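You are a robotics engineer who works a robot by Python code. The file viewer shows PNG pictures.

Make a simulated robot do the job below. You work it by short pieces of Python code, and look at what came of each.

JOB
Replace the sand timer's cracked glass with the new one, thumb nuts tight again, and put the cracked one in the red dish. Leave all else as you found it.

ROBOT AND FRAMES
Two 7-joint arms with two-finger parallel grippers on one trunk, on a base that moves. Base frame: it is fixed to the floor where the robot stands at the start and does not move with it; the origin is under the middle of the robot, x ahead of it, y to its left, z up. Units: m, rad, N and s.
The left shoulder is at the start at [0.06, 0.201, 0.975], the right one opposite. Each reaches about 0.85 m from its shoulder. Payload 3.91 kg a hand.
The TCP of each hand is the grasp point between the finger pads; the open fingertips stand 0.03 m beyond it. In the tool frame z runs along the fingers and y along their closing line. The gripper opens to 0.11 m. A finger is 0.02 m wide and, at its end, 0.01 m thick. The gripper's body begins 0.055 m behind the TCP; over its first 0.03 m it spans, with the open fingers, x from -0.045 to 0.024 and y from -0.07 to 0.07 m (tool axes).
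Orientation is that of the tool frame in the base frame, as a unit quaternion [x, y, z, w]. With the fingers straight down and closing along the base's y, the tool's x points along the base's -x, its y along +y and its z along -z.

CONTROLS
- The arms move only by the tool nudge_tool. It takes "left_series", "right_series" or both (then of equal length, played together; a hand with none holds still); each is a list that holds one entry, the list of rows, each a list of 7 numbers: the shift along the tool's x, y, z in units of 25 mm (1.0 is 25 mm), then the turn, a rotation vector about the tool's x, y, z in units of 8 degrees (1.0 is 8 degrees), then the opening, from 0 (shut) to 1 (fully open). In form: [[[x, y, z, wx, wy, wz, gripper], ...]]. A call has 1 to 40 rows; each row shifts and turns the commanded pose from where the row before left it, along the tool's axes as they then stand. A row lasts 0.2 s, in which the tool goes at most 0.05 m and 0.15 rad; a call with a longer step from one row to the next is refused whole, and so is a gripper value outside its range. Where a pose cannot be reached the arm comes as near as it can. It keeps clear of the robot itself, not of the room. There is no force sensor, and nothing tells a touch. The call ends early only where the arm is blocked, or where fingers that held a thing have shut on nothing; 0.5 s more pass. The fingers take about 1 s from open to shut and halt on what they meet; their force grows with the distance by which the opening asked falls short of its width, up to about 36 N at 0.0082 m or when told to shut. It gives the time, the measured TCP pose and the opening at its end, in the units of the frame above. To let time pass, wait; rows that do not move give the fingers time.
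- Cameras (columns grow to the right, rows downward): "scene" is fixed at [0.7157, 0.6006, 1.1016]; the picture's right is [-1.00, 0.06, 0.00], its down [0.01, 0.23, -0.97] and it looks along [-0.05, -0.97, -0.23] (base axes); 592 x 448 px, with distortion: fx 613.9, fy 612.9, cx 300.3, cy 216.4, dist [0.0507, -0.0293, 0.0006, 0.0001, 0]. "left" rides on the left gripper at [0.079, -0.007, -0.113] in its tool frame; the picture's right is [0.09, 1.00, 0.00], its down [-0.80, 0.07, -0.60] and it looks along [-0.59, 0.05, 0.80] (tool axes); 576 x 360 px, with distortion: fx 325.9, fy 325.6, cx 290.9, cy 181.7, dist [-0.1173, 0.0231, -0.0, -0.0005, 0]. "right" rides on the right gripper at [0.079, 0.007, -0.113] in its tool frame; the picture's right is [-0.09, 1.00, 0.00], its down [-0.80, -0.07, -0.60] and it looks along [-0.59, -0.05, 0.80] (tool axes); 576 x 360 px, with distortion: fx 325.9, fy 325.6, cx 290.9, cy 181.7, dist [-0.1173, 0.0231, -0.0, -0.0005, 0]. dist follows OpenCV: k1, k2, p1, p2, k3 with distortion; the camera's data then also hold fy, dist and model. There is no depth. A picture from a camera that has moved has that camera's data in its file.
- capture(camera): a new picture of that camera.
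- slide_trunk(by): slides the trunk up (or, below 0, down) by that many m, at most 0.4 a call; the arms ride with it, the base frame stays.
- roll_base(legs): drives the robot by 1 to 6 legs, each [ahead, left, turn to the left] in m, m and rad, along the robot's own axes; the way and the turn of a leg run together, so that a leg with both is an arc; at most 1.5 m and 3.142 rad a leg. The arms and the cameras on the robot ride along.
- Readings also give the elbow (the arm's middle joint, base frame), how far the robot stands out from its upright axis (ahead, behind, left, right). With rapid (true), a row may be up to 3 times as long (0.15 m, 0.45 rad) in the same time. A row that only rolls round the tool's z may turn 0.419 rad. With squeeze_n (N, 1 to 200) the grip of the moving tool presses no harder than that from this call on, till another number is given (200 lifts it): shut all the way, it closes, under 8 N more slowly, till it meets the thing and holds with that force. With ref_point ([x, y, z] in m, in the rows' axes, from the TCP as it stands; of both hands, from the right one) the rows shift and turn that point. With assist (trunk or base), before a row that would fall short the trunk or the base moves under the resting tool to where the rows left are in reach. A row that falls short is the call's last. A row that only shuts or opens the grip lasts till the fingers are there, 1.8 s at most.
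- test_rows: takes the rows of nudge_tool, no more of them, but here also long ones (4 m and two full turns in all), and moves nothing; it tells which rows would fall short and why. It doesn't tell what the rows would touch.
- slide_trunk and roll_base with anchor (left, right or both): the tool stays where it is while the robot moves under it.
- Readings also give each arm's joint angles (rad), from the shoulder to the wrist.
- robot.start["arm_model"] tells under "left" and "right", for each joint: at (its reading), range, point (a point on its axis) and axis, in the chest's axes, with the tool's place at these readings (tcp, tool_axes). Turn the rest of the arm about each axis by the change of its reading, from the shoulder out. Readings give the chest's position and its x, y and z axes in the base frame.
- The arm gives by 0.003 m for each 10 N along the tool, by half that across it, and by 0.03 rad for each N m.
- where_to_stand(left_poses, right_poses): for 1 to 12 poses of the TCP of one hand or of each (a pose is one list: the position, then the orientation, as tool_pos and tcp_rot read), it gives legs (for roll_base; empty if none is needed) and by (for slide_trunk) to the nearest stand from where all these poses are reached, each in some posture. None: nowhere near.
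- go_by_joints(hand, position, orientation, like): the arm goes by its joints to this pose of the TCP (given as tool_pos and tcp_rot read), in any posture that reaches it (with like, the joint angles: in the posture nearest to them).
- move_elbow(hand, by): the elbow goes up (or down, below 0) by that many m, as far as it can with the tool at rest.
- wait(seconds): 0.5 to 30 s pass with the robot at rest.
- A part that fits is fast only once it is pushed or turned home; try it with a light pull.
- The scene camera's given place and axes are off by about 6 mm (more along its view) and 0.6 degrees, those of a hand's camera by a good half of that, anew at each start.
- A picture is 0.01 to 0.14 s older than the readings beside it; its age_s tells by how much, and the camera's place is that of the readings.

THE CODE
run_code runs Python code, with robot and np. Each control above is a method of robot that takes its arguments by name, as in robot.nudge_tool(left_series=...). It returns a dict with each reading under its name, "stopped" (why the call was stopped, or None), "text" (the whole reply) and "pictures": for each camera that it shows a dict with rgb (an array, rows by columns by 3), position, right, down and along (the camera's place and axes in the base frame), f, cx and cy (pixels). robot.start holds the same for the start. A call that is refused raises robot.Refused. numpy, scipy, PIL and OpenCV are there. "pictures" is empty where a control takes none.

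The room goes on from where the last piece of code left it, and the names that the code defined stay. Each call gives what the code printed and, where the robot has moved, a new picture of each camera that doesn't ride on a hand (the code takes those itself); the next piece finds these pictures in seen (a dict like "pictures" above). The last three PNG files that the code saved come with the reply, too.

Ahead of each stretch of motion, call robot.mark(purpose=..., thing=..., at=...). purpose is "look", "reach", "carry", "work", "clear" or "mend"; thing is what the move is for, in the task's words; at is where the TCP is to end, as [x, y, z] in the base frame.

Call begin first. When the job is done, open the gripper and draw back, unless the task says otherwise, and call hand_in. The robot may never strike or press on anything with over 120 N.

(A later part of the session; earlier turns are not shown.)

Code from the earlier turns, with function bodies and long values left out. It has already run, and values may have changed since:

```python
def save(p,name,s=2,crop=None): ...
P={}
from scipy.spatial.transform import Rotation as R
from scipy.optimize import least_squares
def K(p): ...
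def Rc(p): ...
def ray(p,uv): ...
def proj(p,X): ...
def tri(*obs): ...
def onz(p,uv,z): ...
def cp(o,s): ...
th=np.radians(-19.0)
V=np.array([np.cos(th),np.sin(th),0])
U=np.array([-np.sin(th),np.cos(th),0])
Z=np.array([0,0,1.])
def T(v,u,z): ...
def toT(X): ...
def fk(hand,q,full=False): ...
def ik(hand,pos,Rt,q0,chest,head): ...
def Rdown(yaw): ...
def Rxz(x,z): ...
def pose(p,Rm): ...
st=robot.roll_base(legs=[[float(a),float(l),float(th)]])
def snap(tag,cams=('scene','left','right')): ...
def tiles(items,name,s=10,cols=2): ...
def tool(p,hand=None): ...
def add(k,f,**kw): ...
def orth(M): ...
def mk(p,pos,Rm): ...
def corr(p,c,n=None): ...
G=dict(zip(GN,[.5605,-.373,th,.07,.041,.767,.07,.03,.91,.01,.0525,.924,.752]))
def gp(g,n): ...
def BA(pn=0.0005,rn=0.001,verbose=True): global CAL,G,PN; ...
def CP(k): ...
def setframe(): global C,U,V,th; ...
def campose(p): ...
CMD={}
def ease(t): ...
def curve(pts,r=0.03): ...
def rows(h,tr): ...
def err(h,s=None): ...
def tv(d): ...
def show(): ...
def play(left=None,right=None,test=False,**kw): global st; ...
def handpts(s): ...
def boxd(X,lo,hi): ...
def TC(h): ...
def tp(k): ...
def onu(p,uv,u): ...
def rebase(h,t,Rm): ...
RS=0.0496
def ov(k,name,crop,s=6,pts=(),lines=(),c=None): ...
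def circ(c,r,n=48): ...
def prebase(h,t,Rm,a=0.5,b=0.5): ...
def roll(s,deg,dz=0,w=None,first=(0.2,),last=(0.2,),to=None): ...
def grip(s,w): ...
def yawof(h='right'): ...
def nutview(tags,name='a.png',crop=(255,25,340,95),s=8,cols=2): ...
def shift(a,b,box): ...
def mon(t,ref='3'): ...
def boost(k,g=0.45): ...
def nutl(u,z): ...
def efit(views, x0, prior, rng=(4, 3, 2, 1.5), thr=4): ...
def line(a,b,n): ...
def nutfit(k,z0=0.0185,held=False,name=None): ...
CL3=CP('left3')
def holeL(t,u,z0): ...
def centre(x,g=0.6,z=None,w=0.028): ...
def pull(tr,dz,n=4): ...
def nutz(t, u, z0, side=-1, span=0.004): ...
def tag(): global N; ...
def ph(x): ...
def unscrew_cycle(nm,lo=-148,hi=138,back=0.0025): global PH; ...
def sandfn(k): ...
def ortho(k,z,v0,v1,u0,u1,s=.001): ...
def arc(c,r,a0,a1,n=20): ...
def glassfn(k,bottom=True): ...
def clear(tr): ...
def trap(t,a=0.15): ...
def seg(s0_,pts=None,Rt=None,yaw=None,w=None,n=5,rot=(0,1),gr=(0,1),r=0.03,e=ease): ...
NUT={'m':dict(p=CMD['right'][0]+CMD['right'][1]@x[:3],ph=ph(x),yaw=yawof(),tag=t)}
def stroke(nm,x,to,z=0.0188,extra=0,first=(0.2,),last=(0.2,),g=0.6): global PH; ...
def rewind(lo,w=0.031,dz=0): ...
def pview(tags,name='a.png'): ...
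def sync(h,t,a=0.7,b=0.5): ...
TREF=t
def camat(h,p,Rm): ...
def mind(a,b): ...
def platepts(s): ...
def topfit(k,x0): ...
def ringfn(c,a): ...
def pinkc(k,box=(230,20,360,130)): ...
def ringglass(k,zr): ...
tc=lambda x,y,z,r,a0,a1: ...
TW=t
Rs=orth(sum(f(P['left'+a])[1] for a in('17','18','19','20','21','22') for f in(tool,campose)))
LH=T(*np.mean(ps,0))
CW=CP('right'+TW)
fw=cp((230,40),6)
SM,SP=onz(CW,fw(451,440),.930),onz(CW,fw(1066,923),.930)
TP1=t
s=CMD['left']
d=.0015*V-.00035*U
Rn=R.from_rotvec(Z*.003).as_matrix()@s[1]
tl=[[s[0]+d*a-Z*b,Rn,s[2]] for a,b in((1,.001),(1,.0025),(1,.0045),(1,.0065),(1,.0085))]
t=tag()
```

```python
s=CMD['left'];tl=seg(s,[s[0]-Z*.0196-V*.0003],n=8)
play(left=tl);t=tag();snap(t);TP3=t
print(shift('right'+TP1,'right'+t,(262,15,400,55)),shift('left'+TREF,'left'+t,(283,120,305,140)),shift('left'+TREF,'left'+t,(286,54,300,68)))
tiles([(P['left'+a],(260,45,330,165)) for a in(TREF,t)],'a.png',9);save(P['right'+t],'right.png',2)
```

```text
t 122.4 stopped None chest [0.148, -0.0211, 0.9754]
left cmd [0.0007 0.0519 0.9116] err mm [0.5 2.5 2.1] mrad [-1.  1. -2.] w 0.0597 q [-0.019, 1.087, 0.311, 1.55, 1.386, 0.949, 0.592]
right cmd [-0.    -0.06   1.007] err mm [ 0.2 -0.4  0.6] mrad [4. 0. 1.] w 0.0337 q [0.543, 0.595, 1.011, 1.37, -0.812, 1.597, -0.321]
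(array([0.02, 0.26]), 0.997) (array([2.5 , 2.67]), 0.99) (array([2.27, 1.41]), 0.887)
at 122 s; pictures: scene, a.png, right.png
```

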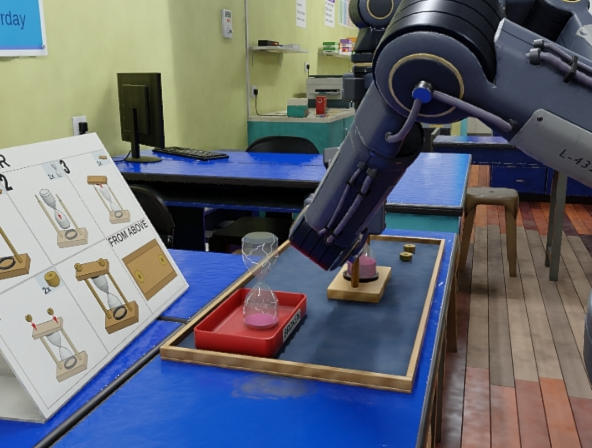

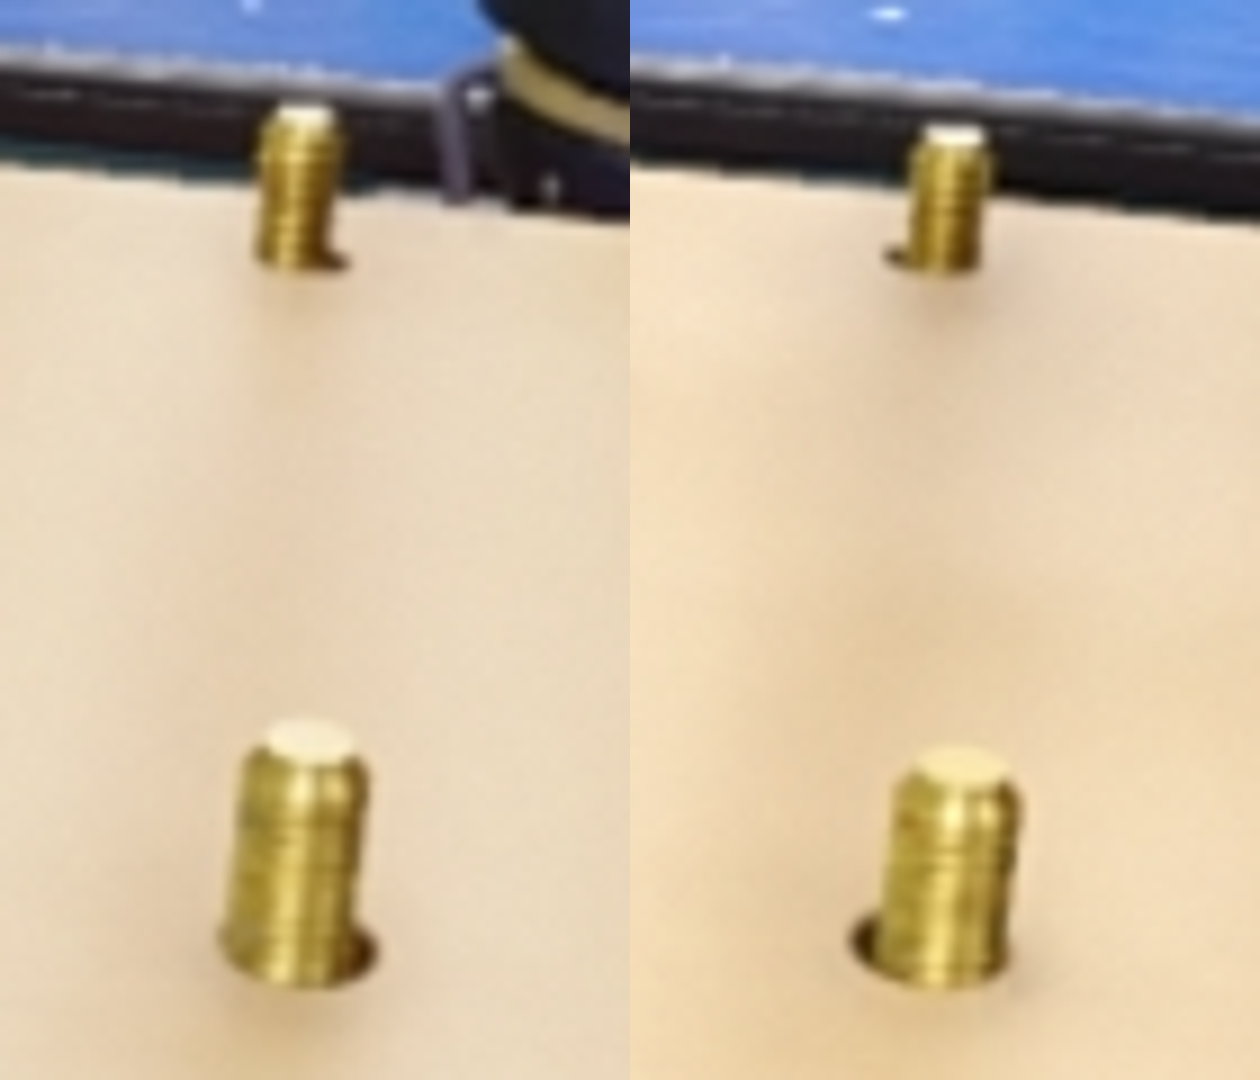

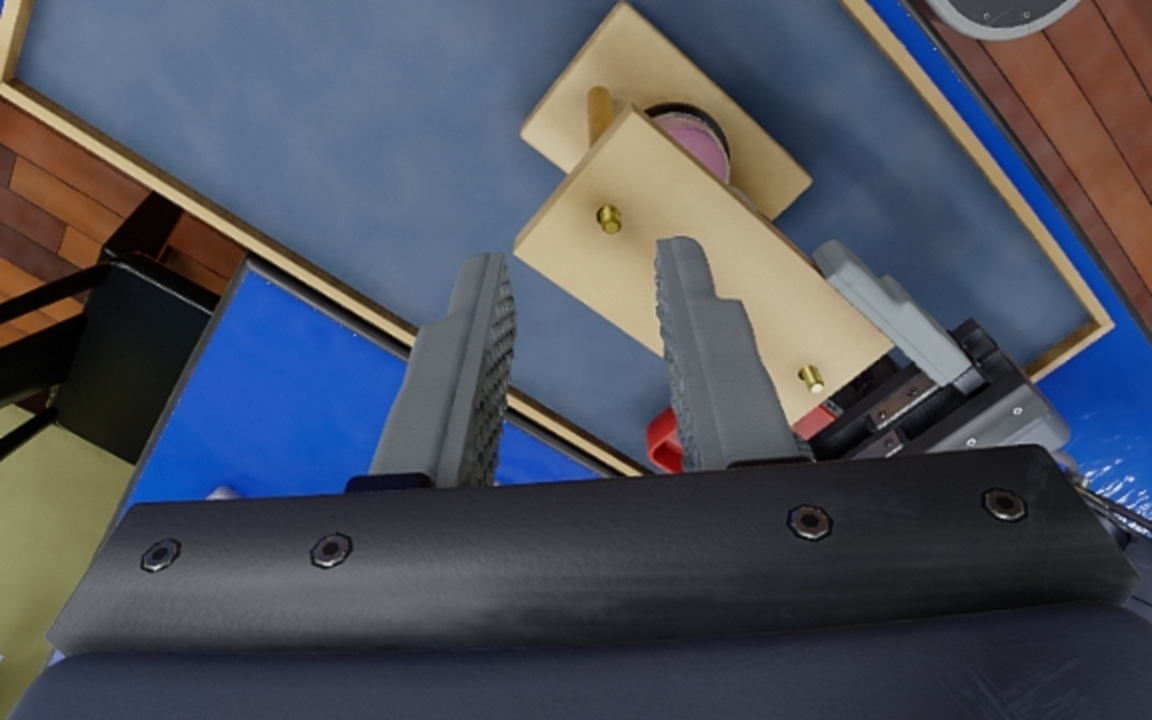

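```python
s=CMD['left'];tl=[[s[0]-V*.0008-Z*a,s[1],s[2]] for a in(.0005,.0012,.0017)]
play(left=tl);t=tag();snap(t);TP4=t
print(shift('right'+TP1,'right'+t,(262,15,400,55)),shift('left'+TREF,'left'+t,(283,120,305,140)),shift('left'+TREF,'left'+t,(286,54,300,68)))
tiles([(P['left'+a],(260,45,330,165)) for a in(TREF,t)],'a.png',9);tiles([(P['right'+a],(255,0,410,130)) for a in(TP3,t)],'b.png',5)
```

```text
t 123.3 stopped None chest [0.148, -0.0211, 0.9755]
left cmd [-0.0001  0.0519  0.9099] err mm [0.6 0.7 2.5] mrad [-1.  1.  2.] w 0.0597 q [-0.017, 1.089, 0.312, 1.555, 1.391, 0.946, 0.583]
right cmd [-0.    -0.06   1.007] err mm [ 0.2 -0.3  0.6] mrad [4. 0. 1.] w 0.0337 q [0.543, 0.595, 1.009, 1.37, -0.812, 1.597, -0.321]
(array([0.04, 0.16]), 0.997) (array([ 1.92, -1.13]), 0.982) (array([2.52, 0.34]), 0.927)
at 123 s; pictures: scene, a.png, b.png
```

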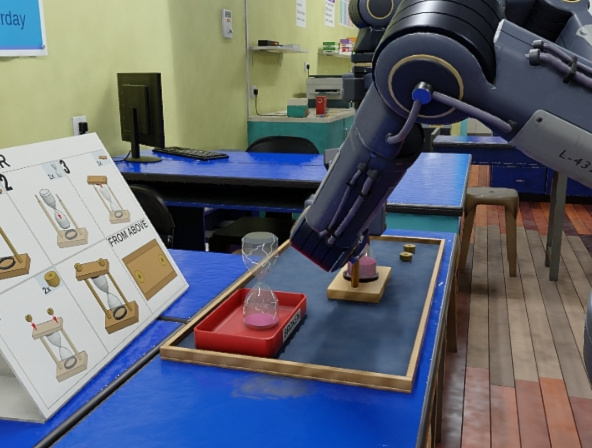

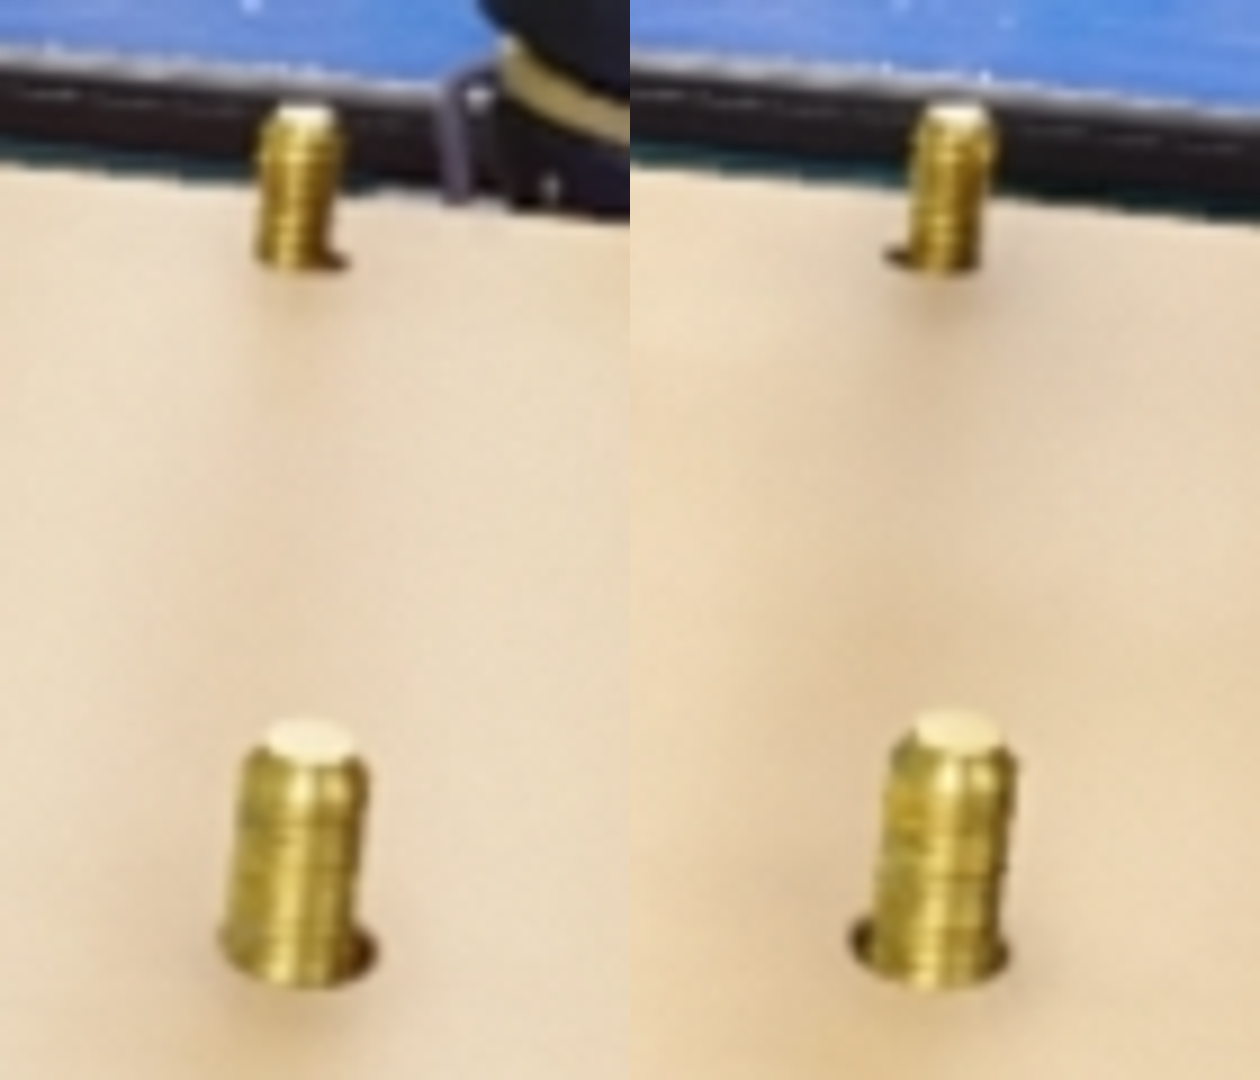

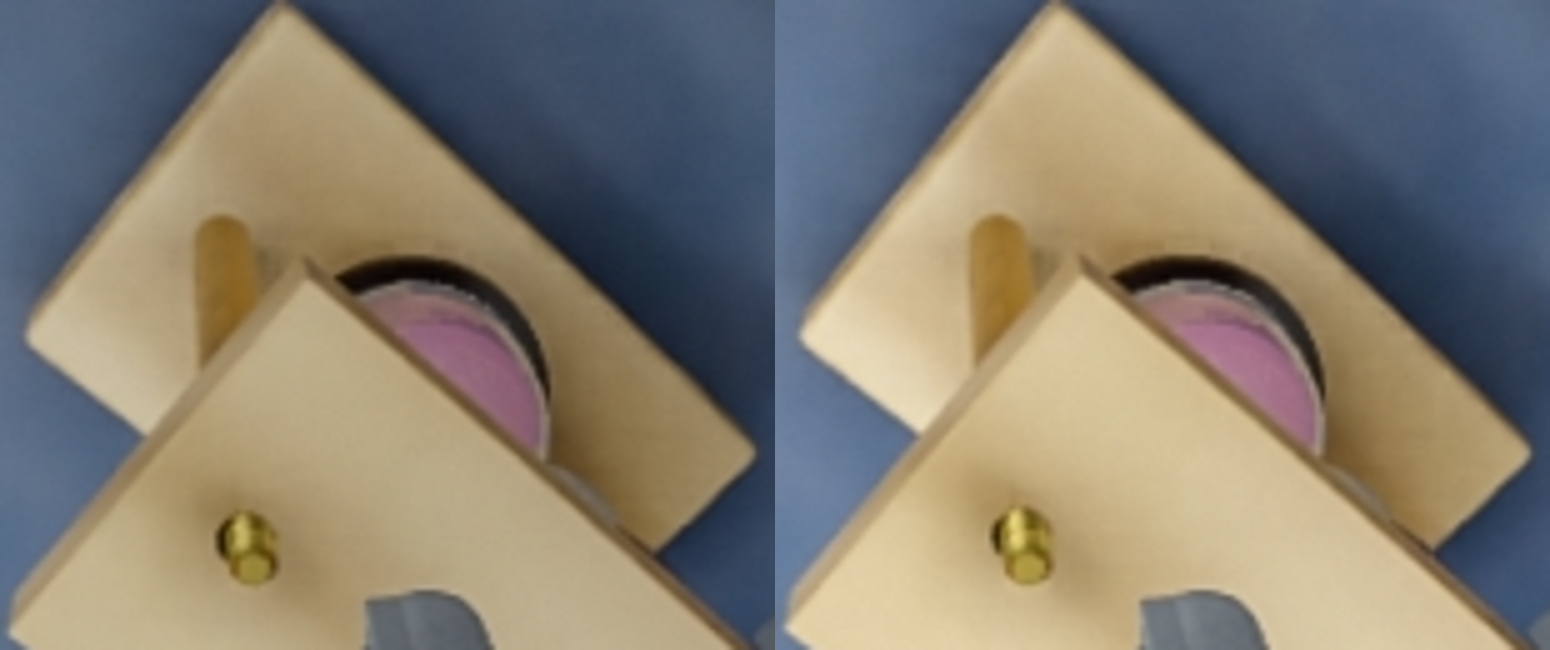

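```python
sync('right',TP4,0.7)
s=CMD['right'];q=toT(NUT['p']['p'])
tr=seg(s,[T(q[0],q[1],0.985),T(q[0],q[1],q[2]+.0186)],yaw=np.radians(45),Rt=Rdown(th+np.pi/2),n=14,r=0.06)
print([c[0] for c in clear(tr)])
robot.mark(purpose='reach',thing='thumb nut (on the tray)',at=list(map(float,tr[-1][0])))
play(right=tr);t=tag();snap(t);x=nutfit('right'+t);save(P['right'+t],'right.png',2)
def plate_edges(c,x,sel):
    ca,sa=np.cos(x[3]),np.sin(x[3]);W=lambda v,u,z:T(x[0]+ca*v-sa*u,x[1]+sa*v+ca*u,z+x[2]);tw,tl_h,tz=G['tw'],G['tl'],G['tz']
    return [proj(c,line(W(*a,tz),W(*b,tz),max(3,int(np.hypot(a[0]-b[0],a[1]-b[1])/.002)))) for a,b in sel],W
ov('right'+TP4,'a.png',(250,45,455,220),7,[gp(G,n) for n in('tnm','tfm','tnp','tfp')],c=CW)
```

```text
[0.057, 0.055, 0.052, 0.055, 0.07, 0.087, 0.099, 0.081, 0.068, 0.066, 0.067, 0.067, 0.065, 0.064]
t 126.6 stopped None chest [0.1476, -0.0212, 0.9757]
left cmd [-0.0001  0.0519  0.9099] err mm [0.5 0.7 2.5] mrad [0. 1. 3.] w 0.0597 q [-0.017, 1.089, 0.312, 1.553, 1.391, 0.946, 0.581]
right cmd [-0.0545 -0.1747  0.7893] err mm [ 0.7  0.2 -1.9] mrad [-6. -1.  5.] w 0.0337 q [1.025, 0.81, 0.979, 1.738, -1.157, 1.147, -1.157]
right39 nut in tool mm [-0.37  0.02 16.29] phase(cw) deg -1.1 e 0.11
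at 127 s; pictures: scene, right.png, a.png
```

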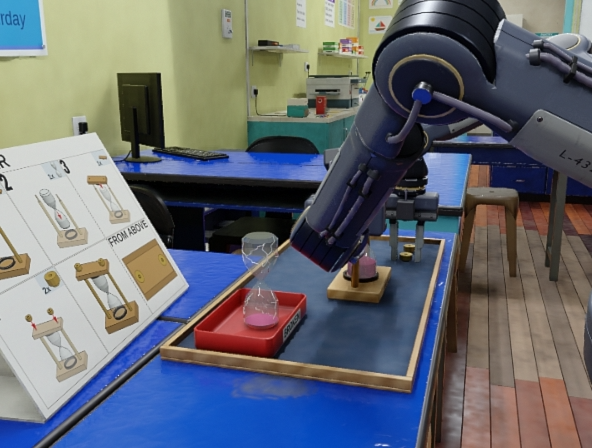

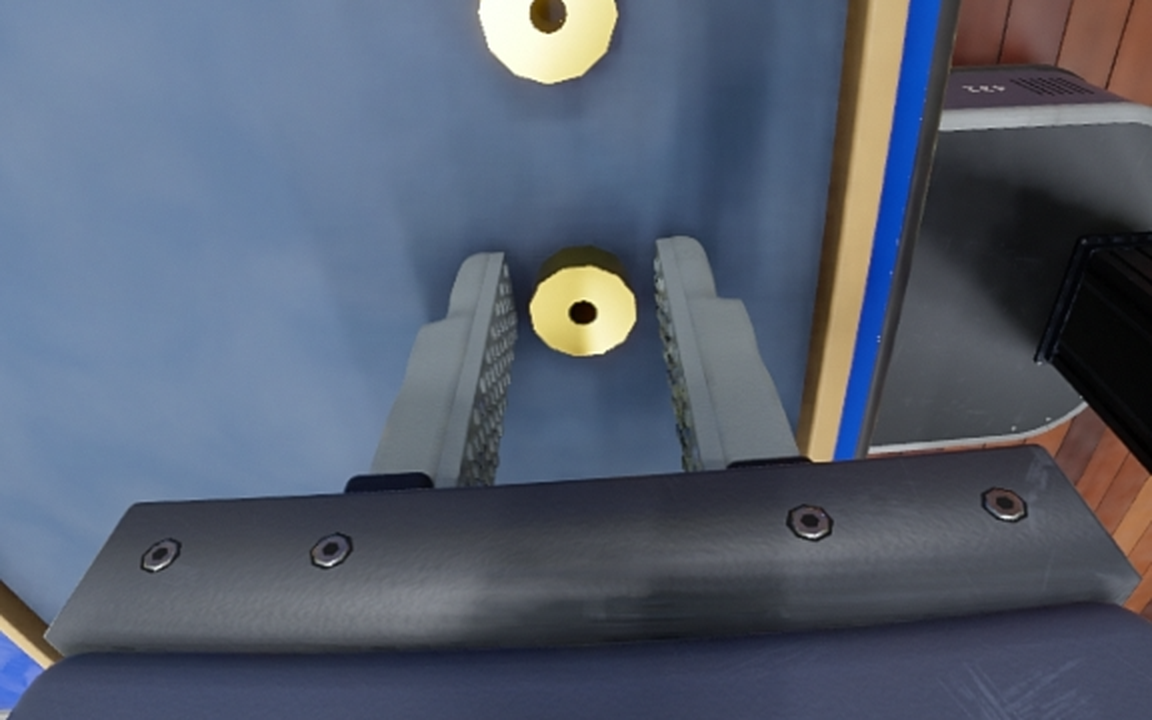

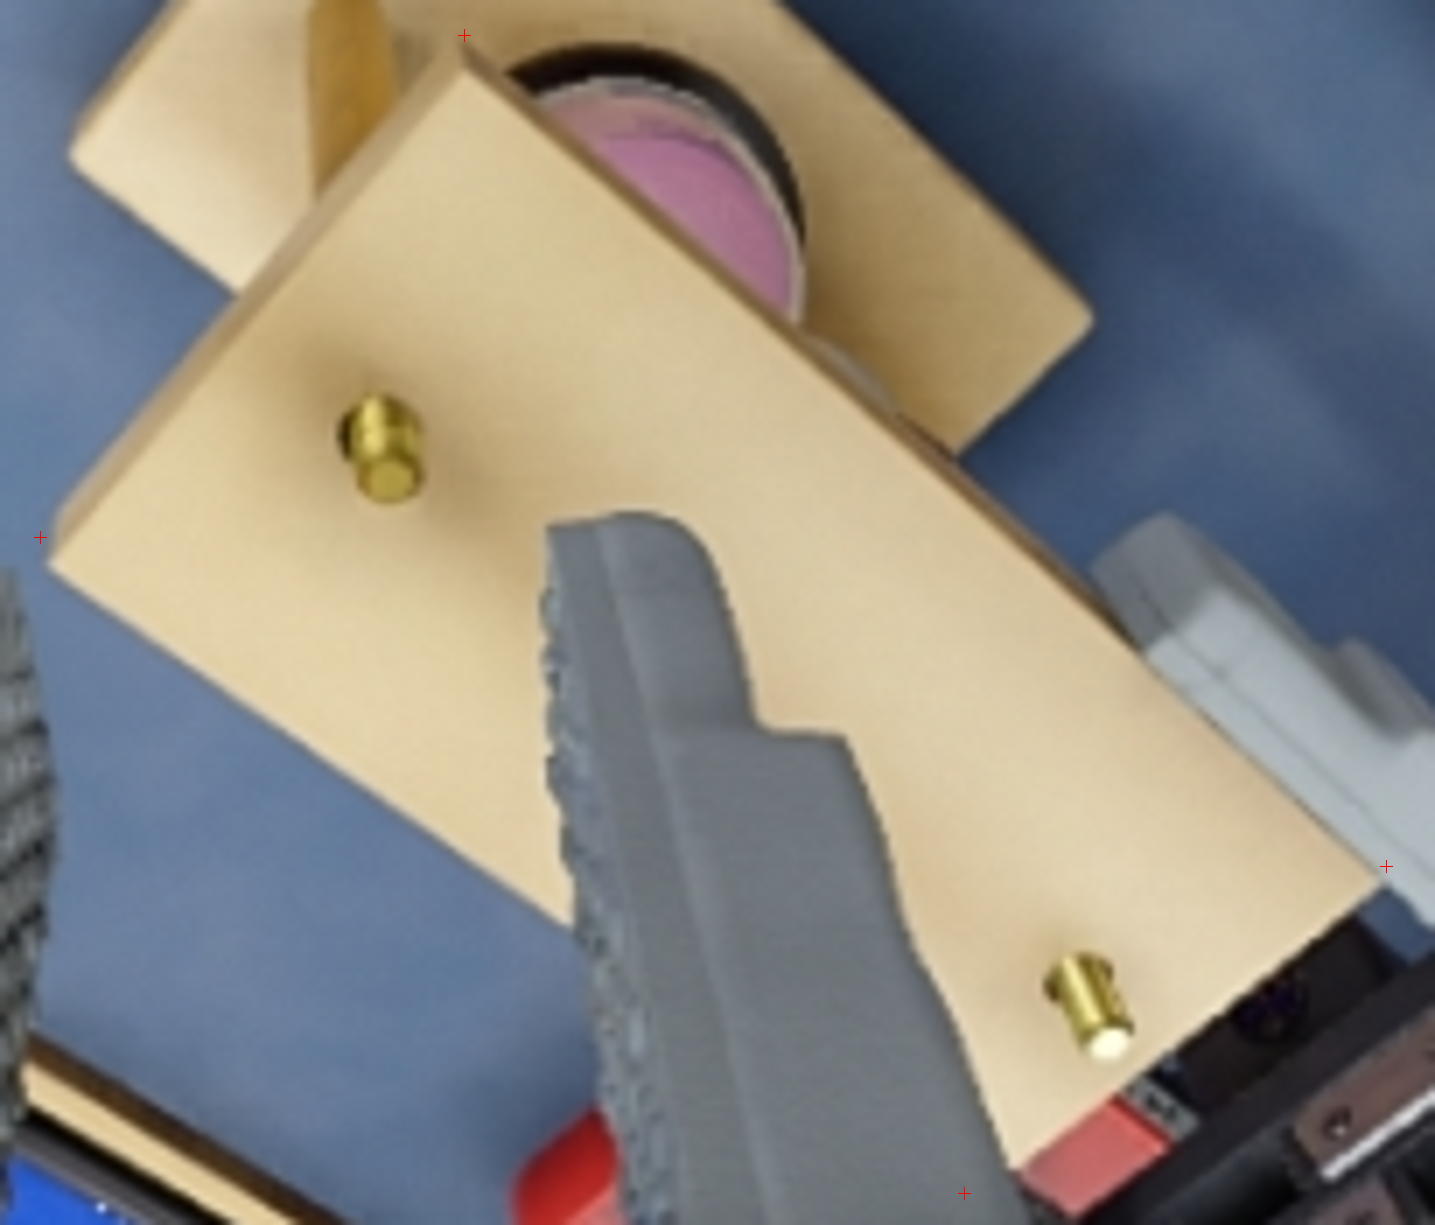

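```python
def pfit(c,obs):
    def f(x):
        _,W=plate_edges(c,x,[]);return np.r_[np.concatenate([proj(c,W(*toT(gp(G,n))))[0]-uv for n,uv in obs.items()])/.4,x/[.004,.004,.0012,.005]]
    x=least_squares(f,np.zeros(4),x_scale=.001).x;return x
def inplate(x,X):
    q=toT(X)-x[:3];ca,sa=np.cos(x[3]),np.sin(x[3]);return np.array([ca*q[0]+sa*q[1],-sa*q[0]+ca*q[1],q[2]])
f=cp((250,45),7);xp=pfit(CW,dict(tnm=f(465,66),tfm=f(47,566),tnp=f(1381,886)));print(xp)
STUD={'m':inplate(xp,onz(CW,f(390,480),.930+xp[2])),'p':inplate(xp,onz(CW,f(1107,1042),.930+xp[2]))};print(STUD)
f=cp((260,45),9);print(toT(onu(CL3,f(958-630,115),-RS)),toT(onu(CL3,f(958-630,731),RS)))
sync('right',t,0.7)
tr=centre(x,g=1,z=0.0186,w=0.027);tr+=grip(tr[-1],0.013)
play(right=tr);assert .02<st['right_grip_width']<.025
s=CMD['right'];tr=seg(s,[s[0]+Z*.21,T(0.0,RS+.0008,0.997),T(0.0,RS+.0008,0.968)],yaw=np.radians(40),n=20,r=0.05,rot=(.3,.9))
robot.mark(purpose='carry',thing='thumb nut (onto the near stud)',at=list(map(float,T(0,RS,0.955))))
play(right=tr);t=tag();snap(t);x=nutfit('right'+t,held=1)
ov('right'+t,'a.png',(210,0,450,225),6,[gp(G,n) for n in('tnm','tfm','tnp','tfp')]);ov('left'+t,'b.png',(240,30,360,160),8,[T(-.0004,RS,z) for z in(.930,.935,.949)],c=CL3)
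```

```text
[ 0.0019  0.002  -0.0001  0.0013]
{'m': array([-0.0008, -0.0497,  0.93  ]), 'p': array([-0.0006,  0.0491,  0.93  ])}
[-0.0007 -0.0496  0.9299] [-0.0001  0.0496  0.93  ]
t 127.4 stopped None chest [0.1476, -0.0212, 0.9757]
left cmd [-0.0001  0.0519  0.9099] err mm [0.5 0.7 2.5] mrad [-0. -0.  4.] w 0.0597 q [-0.017, 1.089, 0.312, 1.553, 1.391, 0.946, 0.581]
right cmd [-0.0541 -0.1743  0.7907] err mm [-1.8 -0.3 -0.9] mrad [-3. -1.  2.] w 0.0227 q [1.026, 0.805, 0.983, 1.738, -1.15, 1.15, -1.159]
t 131.7 stopped None chest [0.1481, -0.0209, 0.9755]
left cmd [-0.0001  0.0519  0.9099] err mm [0.4 0.6 2.5] mrad [-2.  0.  3.] w 0.0597 q [-0.017, 1.089, 0.312, 1.555, 1.393, 0.944, 0.581]
right cmd [0.     0.0504 0.968 ] err mm [-1.5 -0.6 -0.2] mrad [ 1. -0. -7.] w 0.0227 q [0.393, 0.819, 1.164, 1.454, -0.998, 1.618, -1.44]
right40 nut in tool mm [-0.58  0.18 19.56] phase(cw) deg 0.7 e 0.09
at 132 s; pictures: scene, a.png, b.png
```

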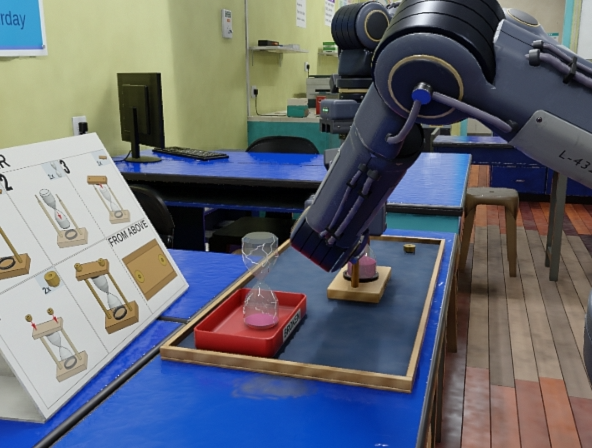

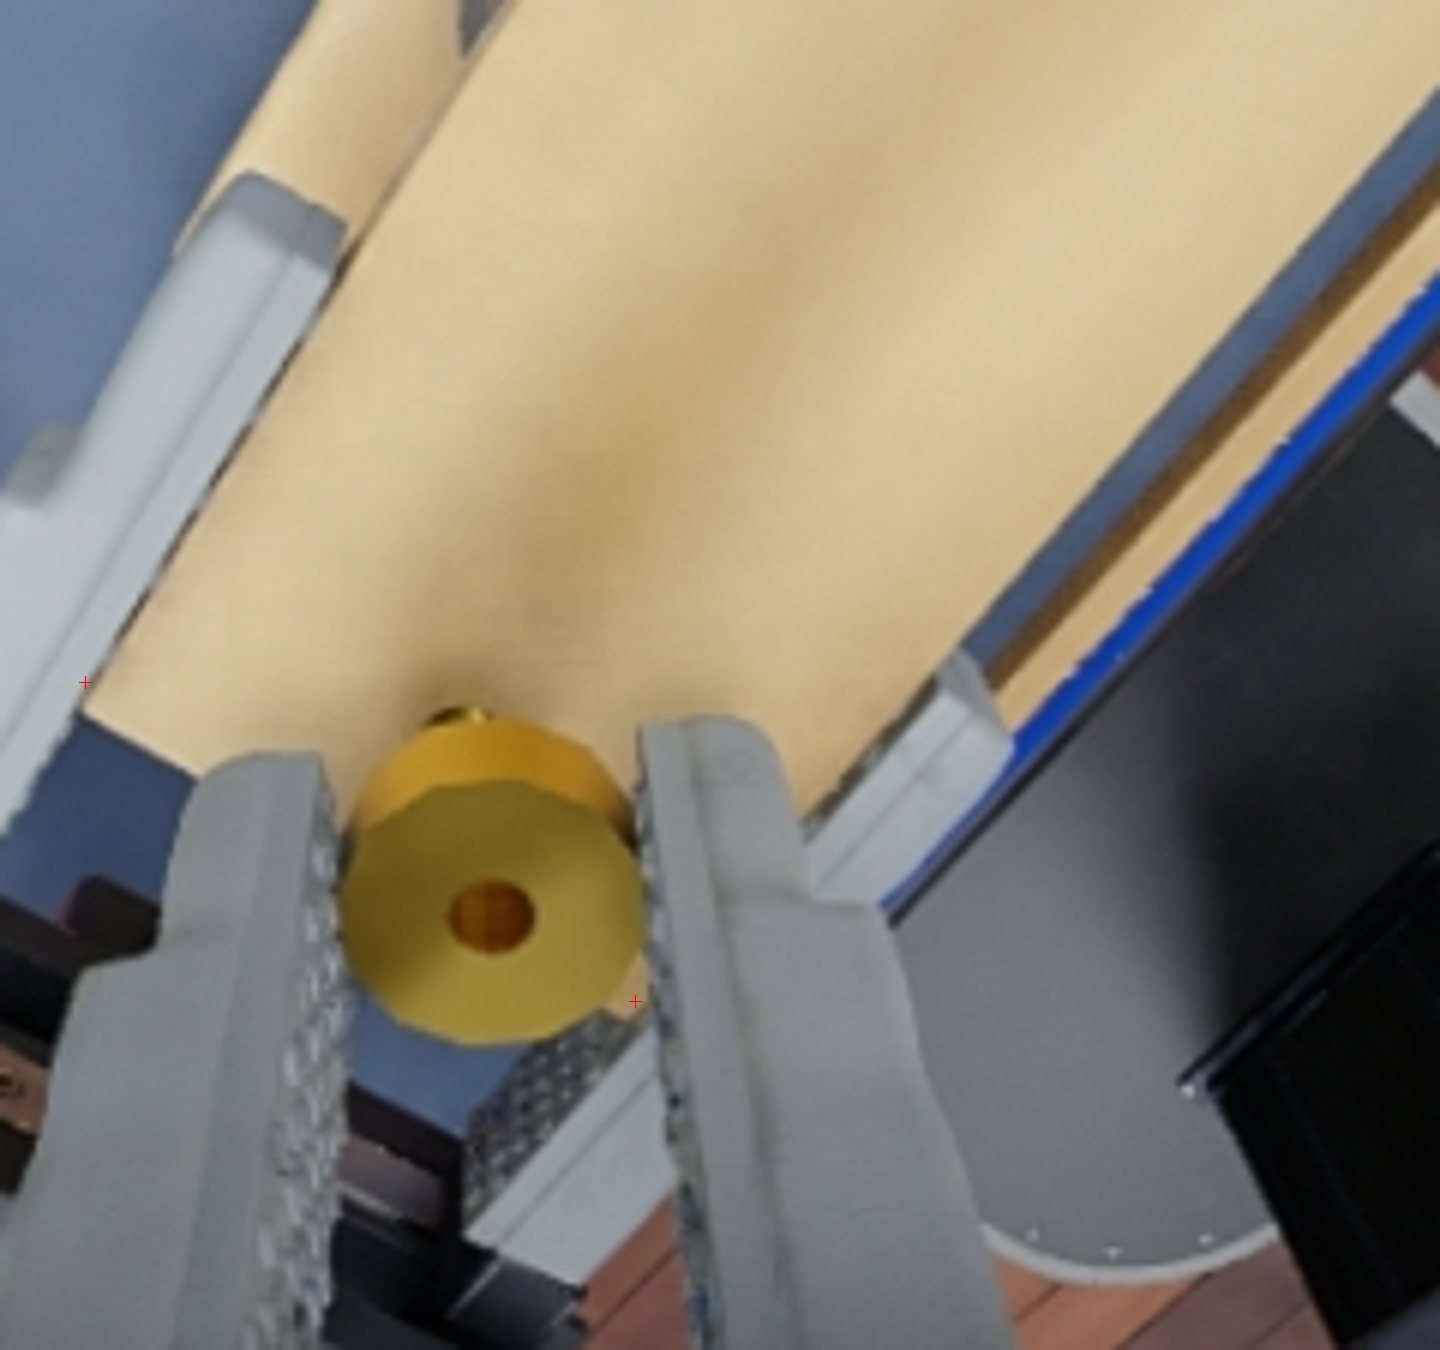

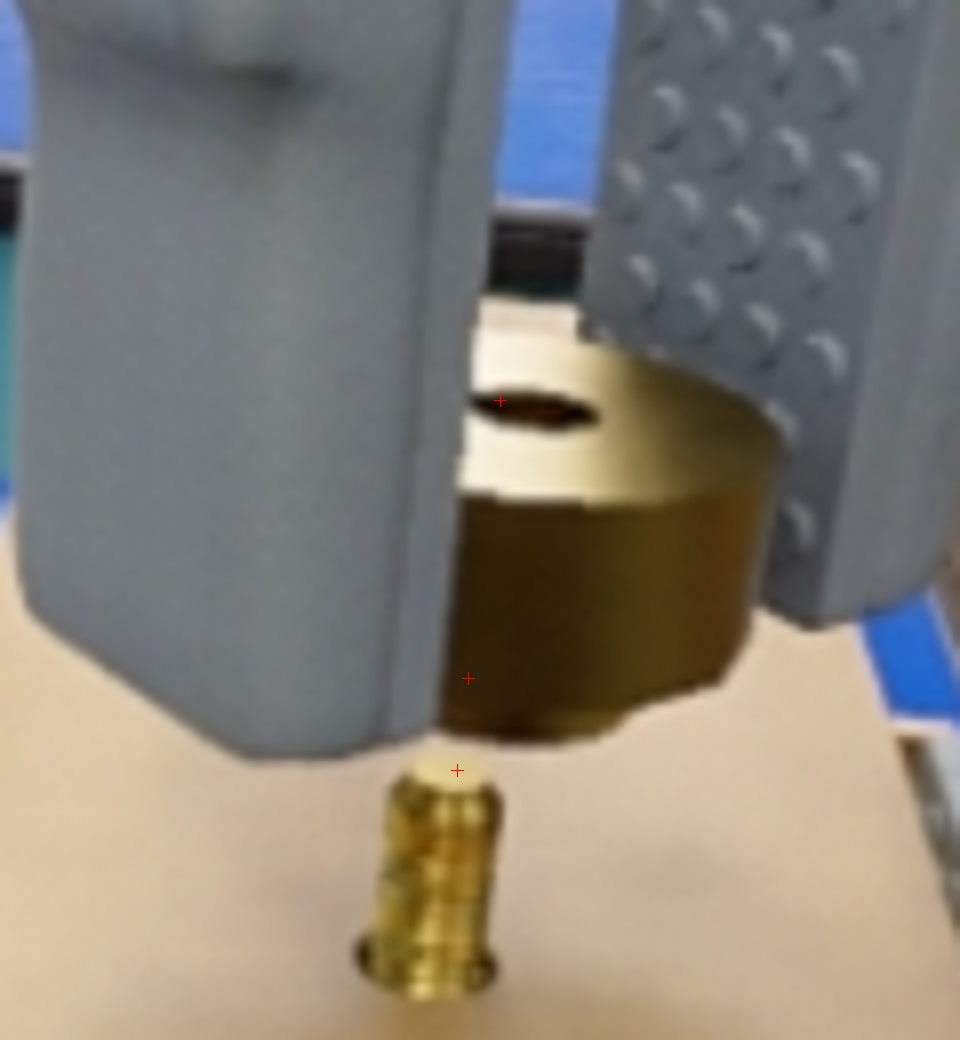

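```python
k='right'+t;c=CP(k);f=cp((210,0),6);tw,tlh=G['tw'],G['tl']
x0=pfit(c,dict(tfp=f(83,713),tnp=f(628,1021)))
sel=[((-tw,-.04),(-tw,.018)),((tw,-.005),(tw,.064)),((tw-.001,tlh),(.019,tlh))]
xp,e=efit([(P[k]['rgb'],lambda x:plate_edges(c,x,sel)[0])],x0,[.001,.001,.001,.005],rng=(1.5,1));print(x0,xp,e)
tt,Rm=tp(k);NI=inplate(xp,tt+Rm@x[:3]);print('nut top in plate (right cam)',NI,inplate(x0,tt+Rm@x[:3]))
f=cp((240,30),8);print('left cam nut',toT(onu(CL3,f(534,411),NI[1])),'stud',toT(onu(CL3,f(449,771),.0493)))
ov(k,'a.png',(210,0,450,225),5,[],[line(plate_edges(c,xp,[])[1](*a,G['tz']),plate_edges(c,xp,[])[1](*b,G['tz']),10) for a,b in sel])
```

```text
[-0.001   0.0029 -0.0007  0.0032] [-0.0005  0.0024  0.0003  0.0075] 0.11838688689999449
nut top in plate (right cam) [-0.0017  0.0481  0.9486] [-0.0013  0.0476  0.9496]
left cam nut [-0.0021  0.0481  0.9481] stud [-0.      0.0493  0.9298]
at 132 s; pictures: a.png
```

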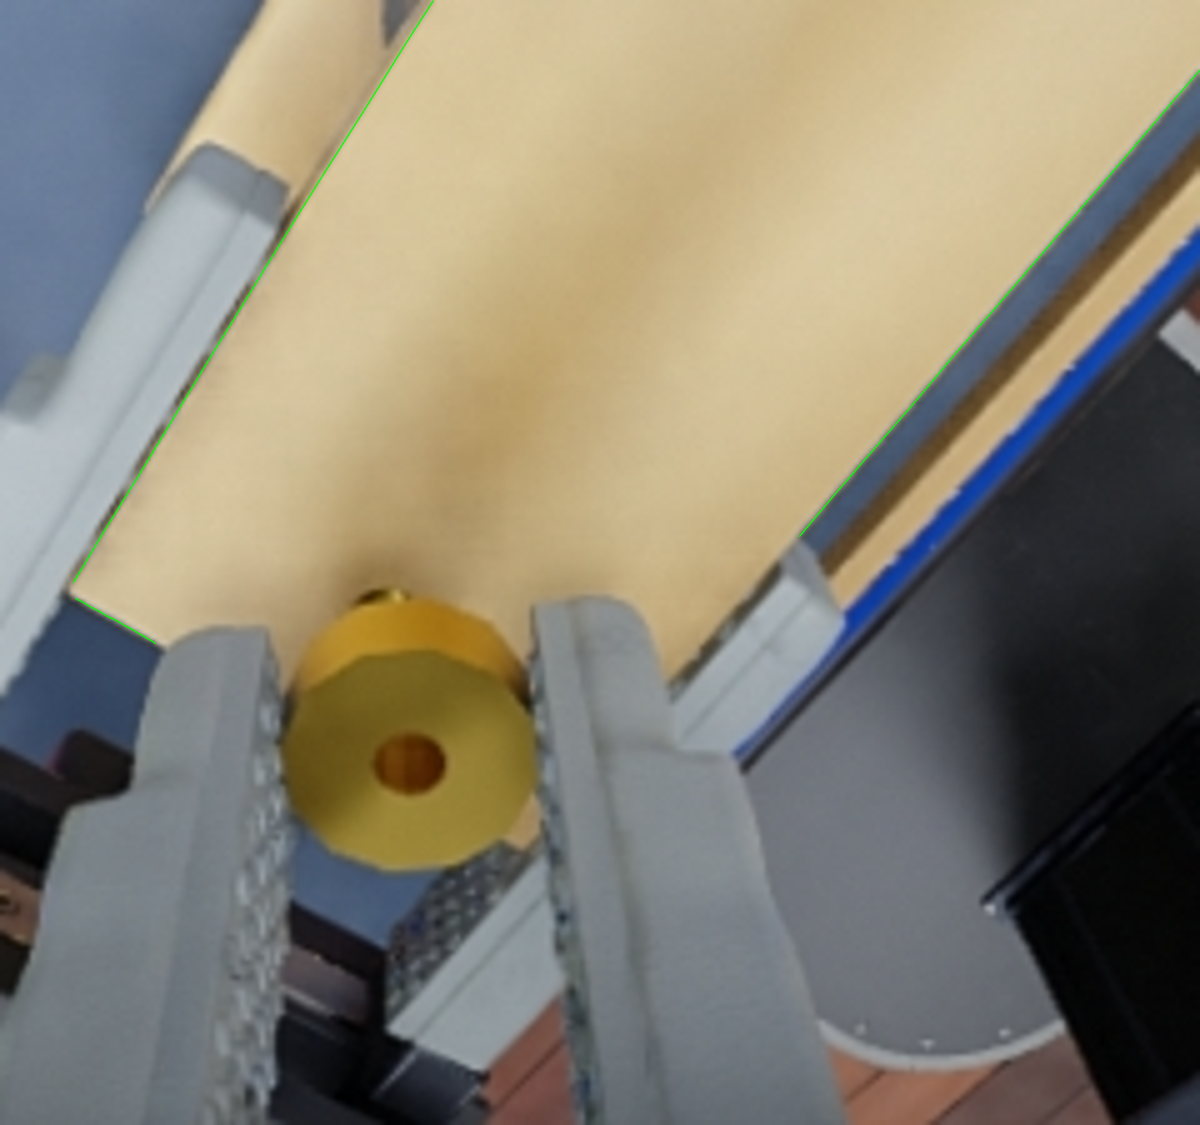

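```python
TA=t;s=CMD['right'];d=.0018*V+.0009*U
tr=[[s[0]+d-Z*b,s[1],s[2]] for b in(.001,.0025,.0045,.007)]
play(right=tr);t=tag();snap(t);x=nutfit('right'+t,held=1)
k='right'+t;c=CP(k);xp2,e=efit([(P[k]['rgb'],lambda x:plate_edges(c,x,sel)[0])],[0,.0015,0,.005],[.002,.002,.001,.005],rng=(7,4,2,1));tt,Rm=tp(k);NI=inplate(xp2,tt+Rm@x[:3]);print(xp2,NI,e)
ov('left'+t,'b.png',(240,30,360,160),8,[T(0,.0493,z) for z in(.919,.9412)],c=CL3);tiles([(P['right'+a],(260,105,322,180)) for a in(TA,t)],'a.png',9)
```

```text
t 132.7 stopped None chest [0.1479, -0.0209, 0.9756]
left cmd [-0.0001  0.0519  0.9099] err mm [0.4 0.6 2.5] mrad [-3.  1.  4.] w 0.0597 q [-0.017, 1.089, 0.312, 1.555, 1.393, 0.944, 0.581]
right cmd [0.0018 0.0513 0.961 ] err mm [-1.6 -1.6  2.8] mrad [ 1. -0. -7.] w 0.0227 q [0.393, 0.826, 1.157, 1.452, -1.005, 1.609, -1.44]
right41 nut in tool mm [-0.5   0.23 19.46] phase(cw) deg -1.5 e 0.09
[ 0.0004  0.0018  0.0013 -0.0002] [-0.0002  0.0478  0.9438] 0.18350286949649144
at 133 s; pictures: scene, b.png, a.png
```

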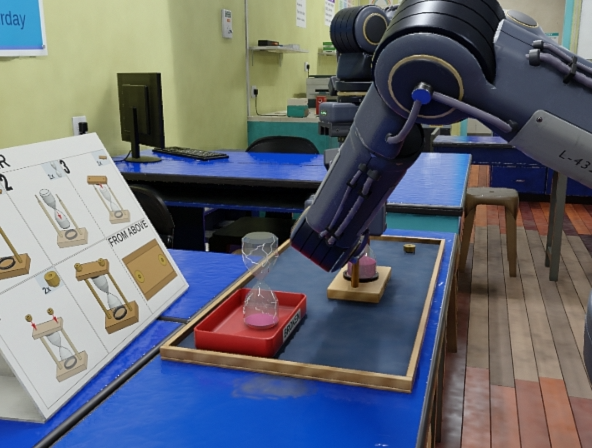

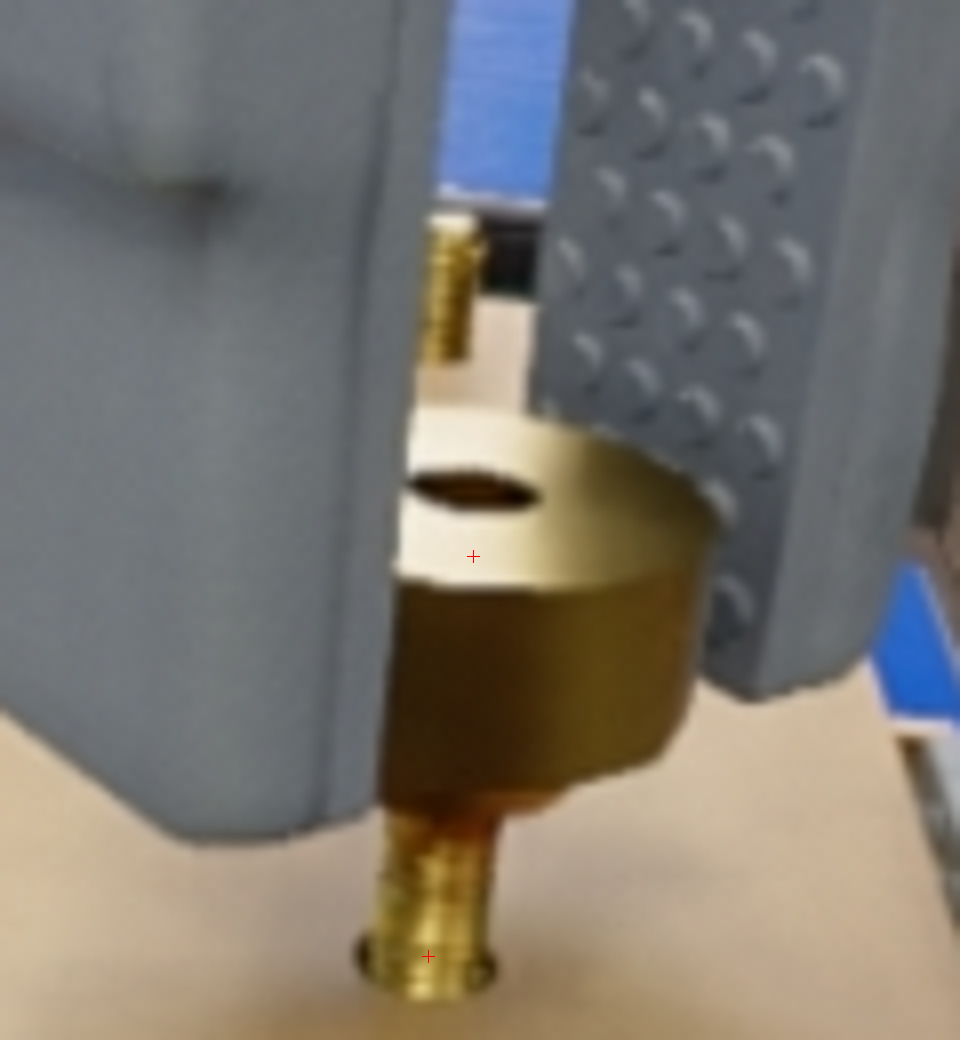

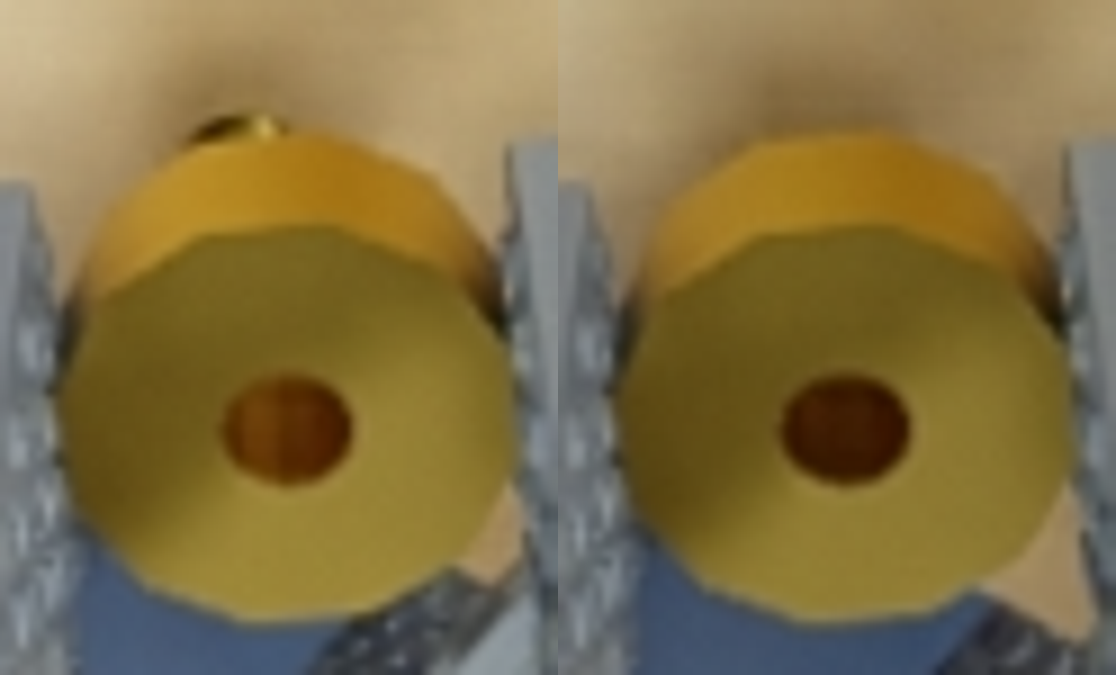

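```python
TB=t;f=cp((240,30),8)
print([toT(onu(CL3,f(473,490),u)) for u in(.047,.048,.049,.05,.051)])
W=plate_edges(c,xp2,[])[1]
ov(k,'a.png',(205,40,400,200),7,[W(-tw,tlh,G['tz'])],[line(W(*a,G['tz']),W(*b,G['tz']),10) for a,b in sel])
tiles([(boost('left'+a,.6),(275,105,335,160)) for a in(TA,t,'20',TP4)],'b.png',11)
```

```text
[array([0.0002, 0.047 , 0.9436]), array([0.0003, 0.048 , 0.944 ]), array([0.0003, 0.049 , 0.9444]), array([0.0004, 0.05  , 0.9447]), array([0.0004, 0.051 , 0.9451])]
at 133 s; pictures: a.png, b.png
```

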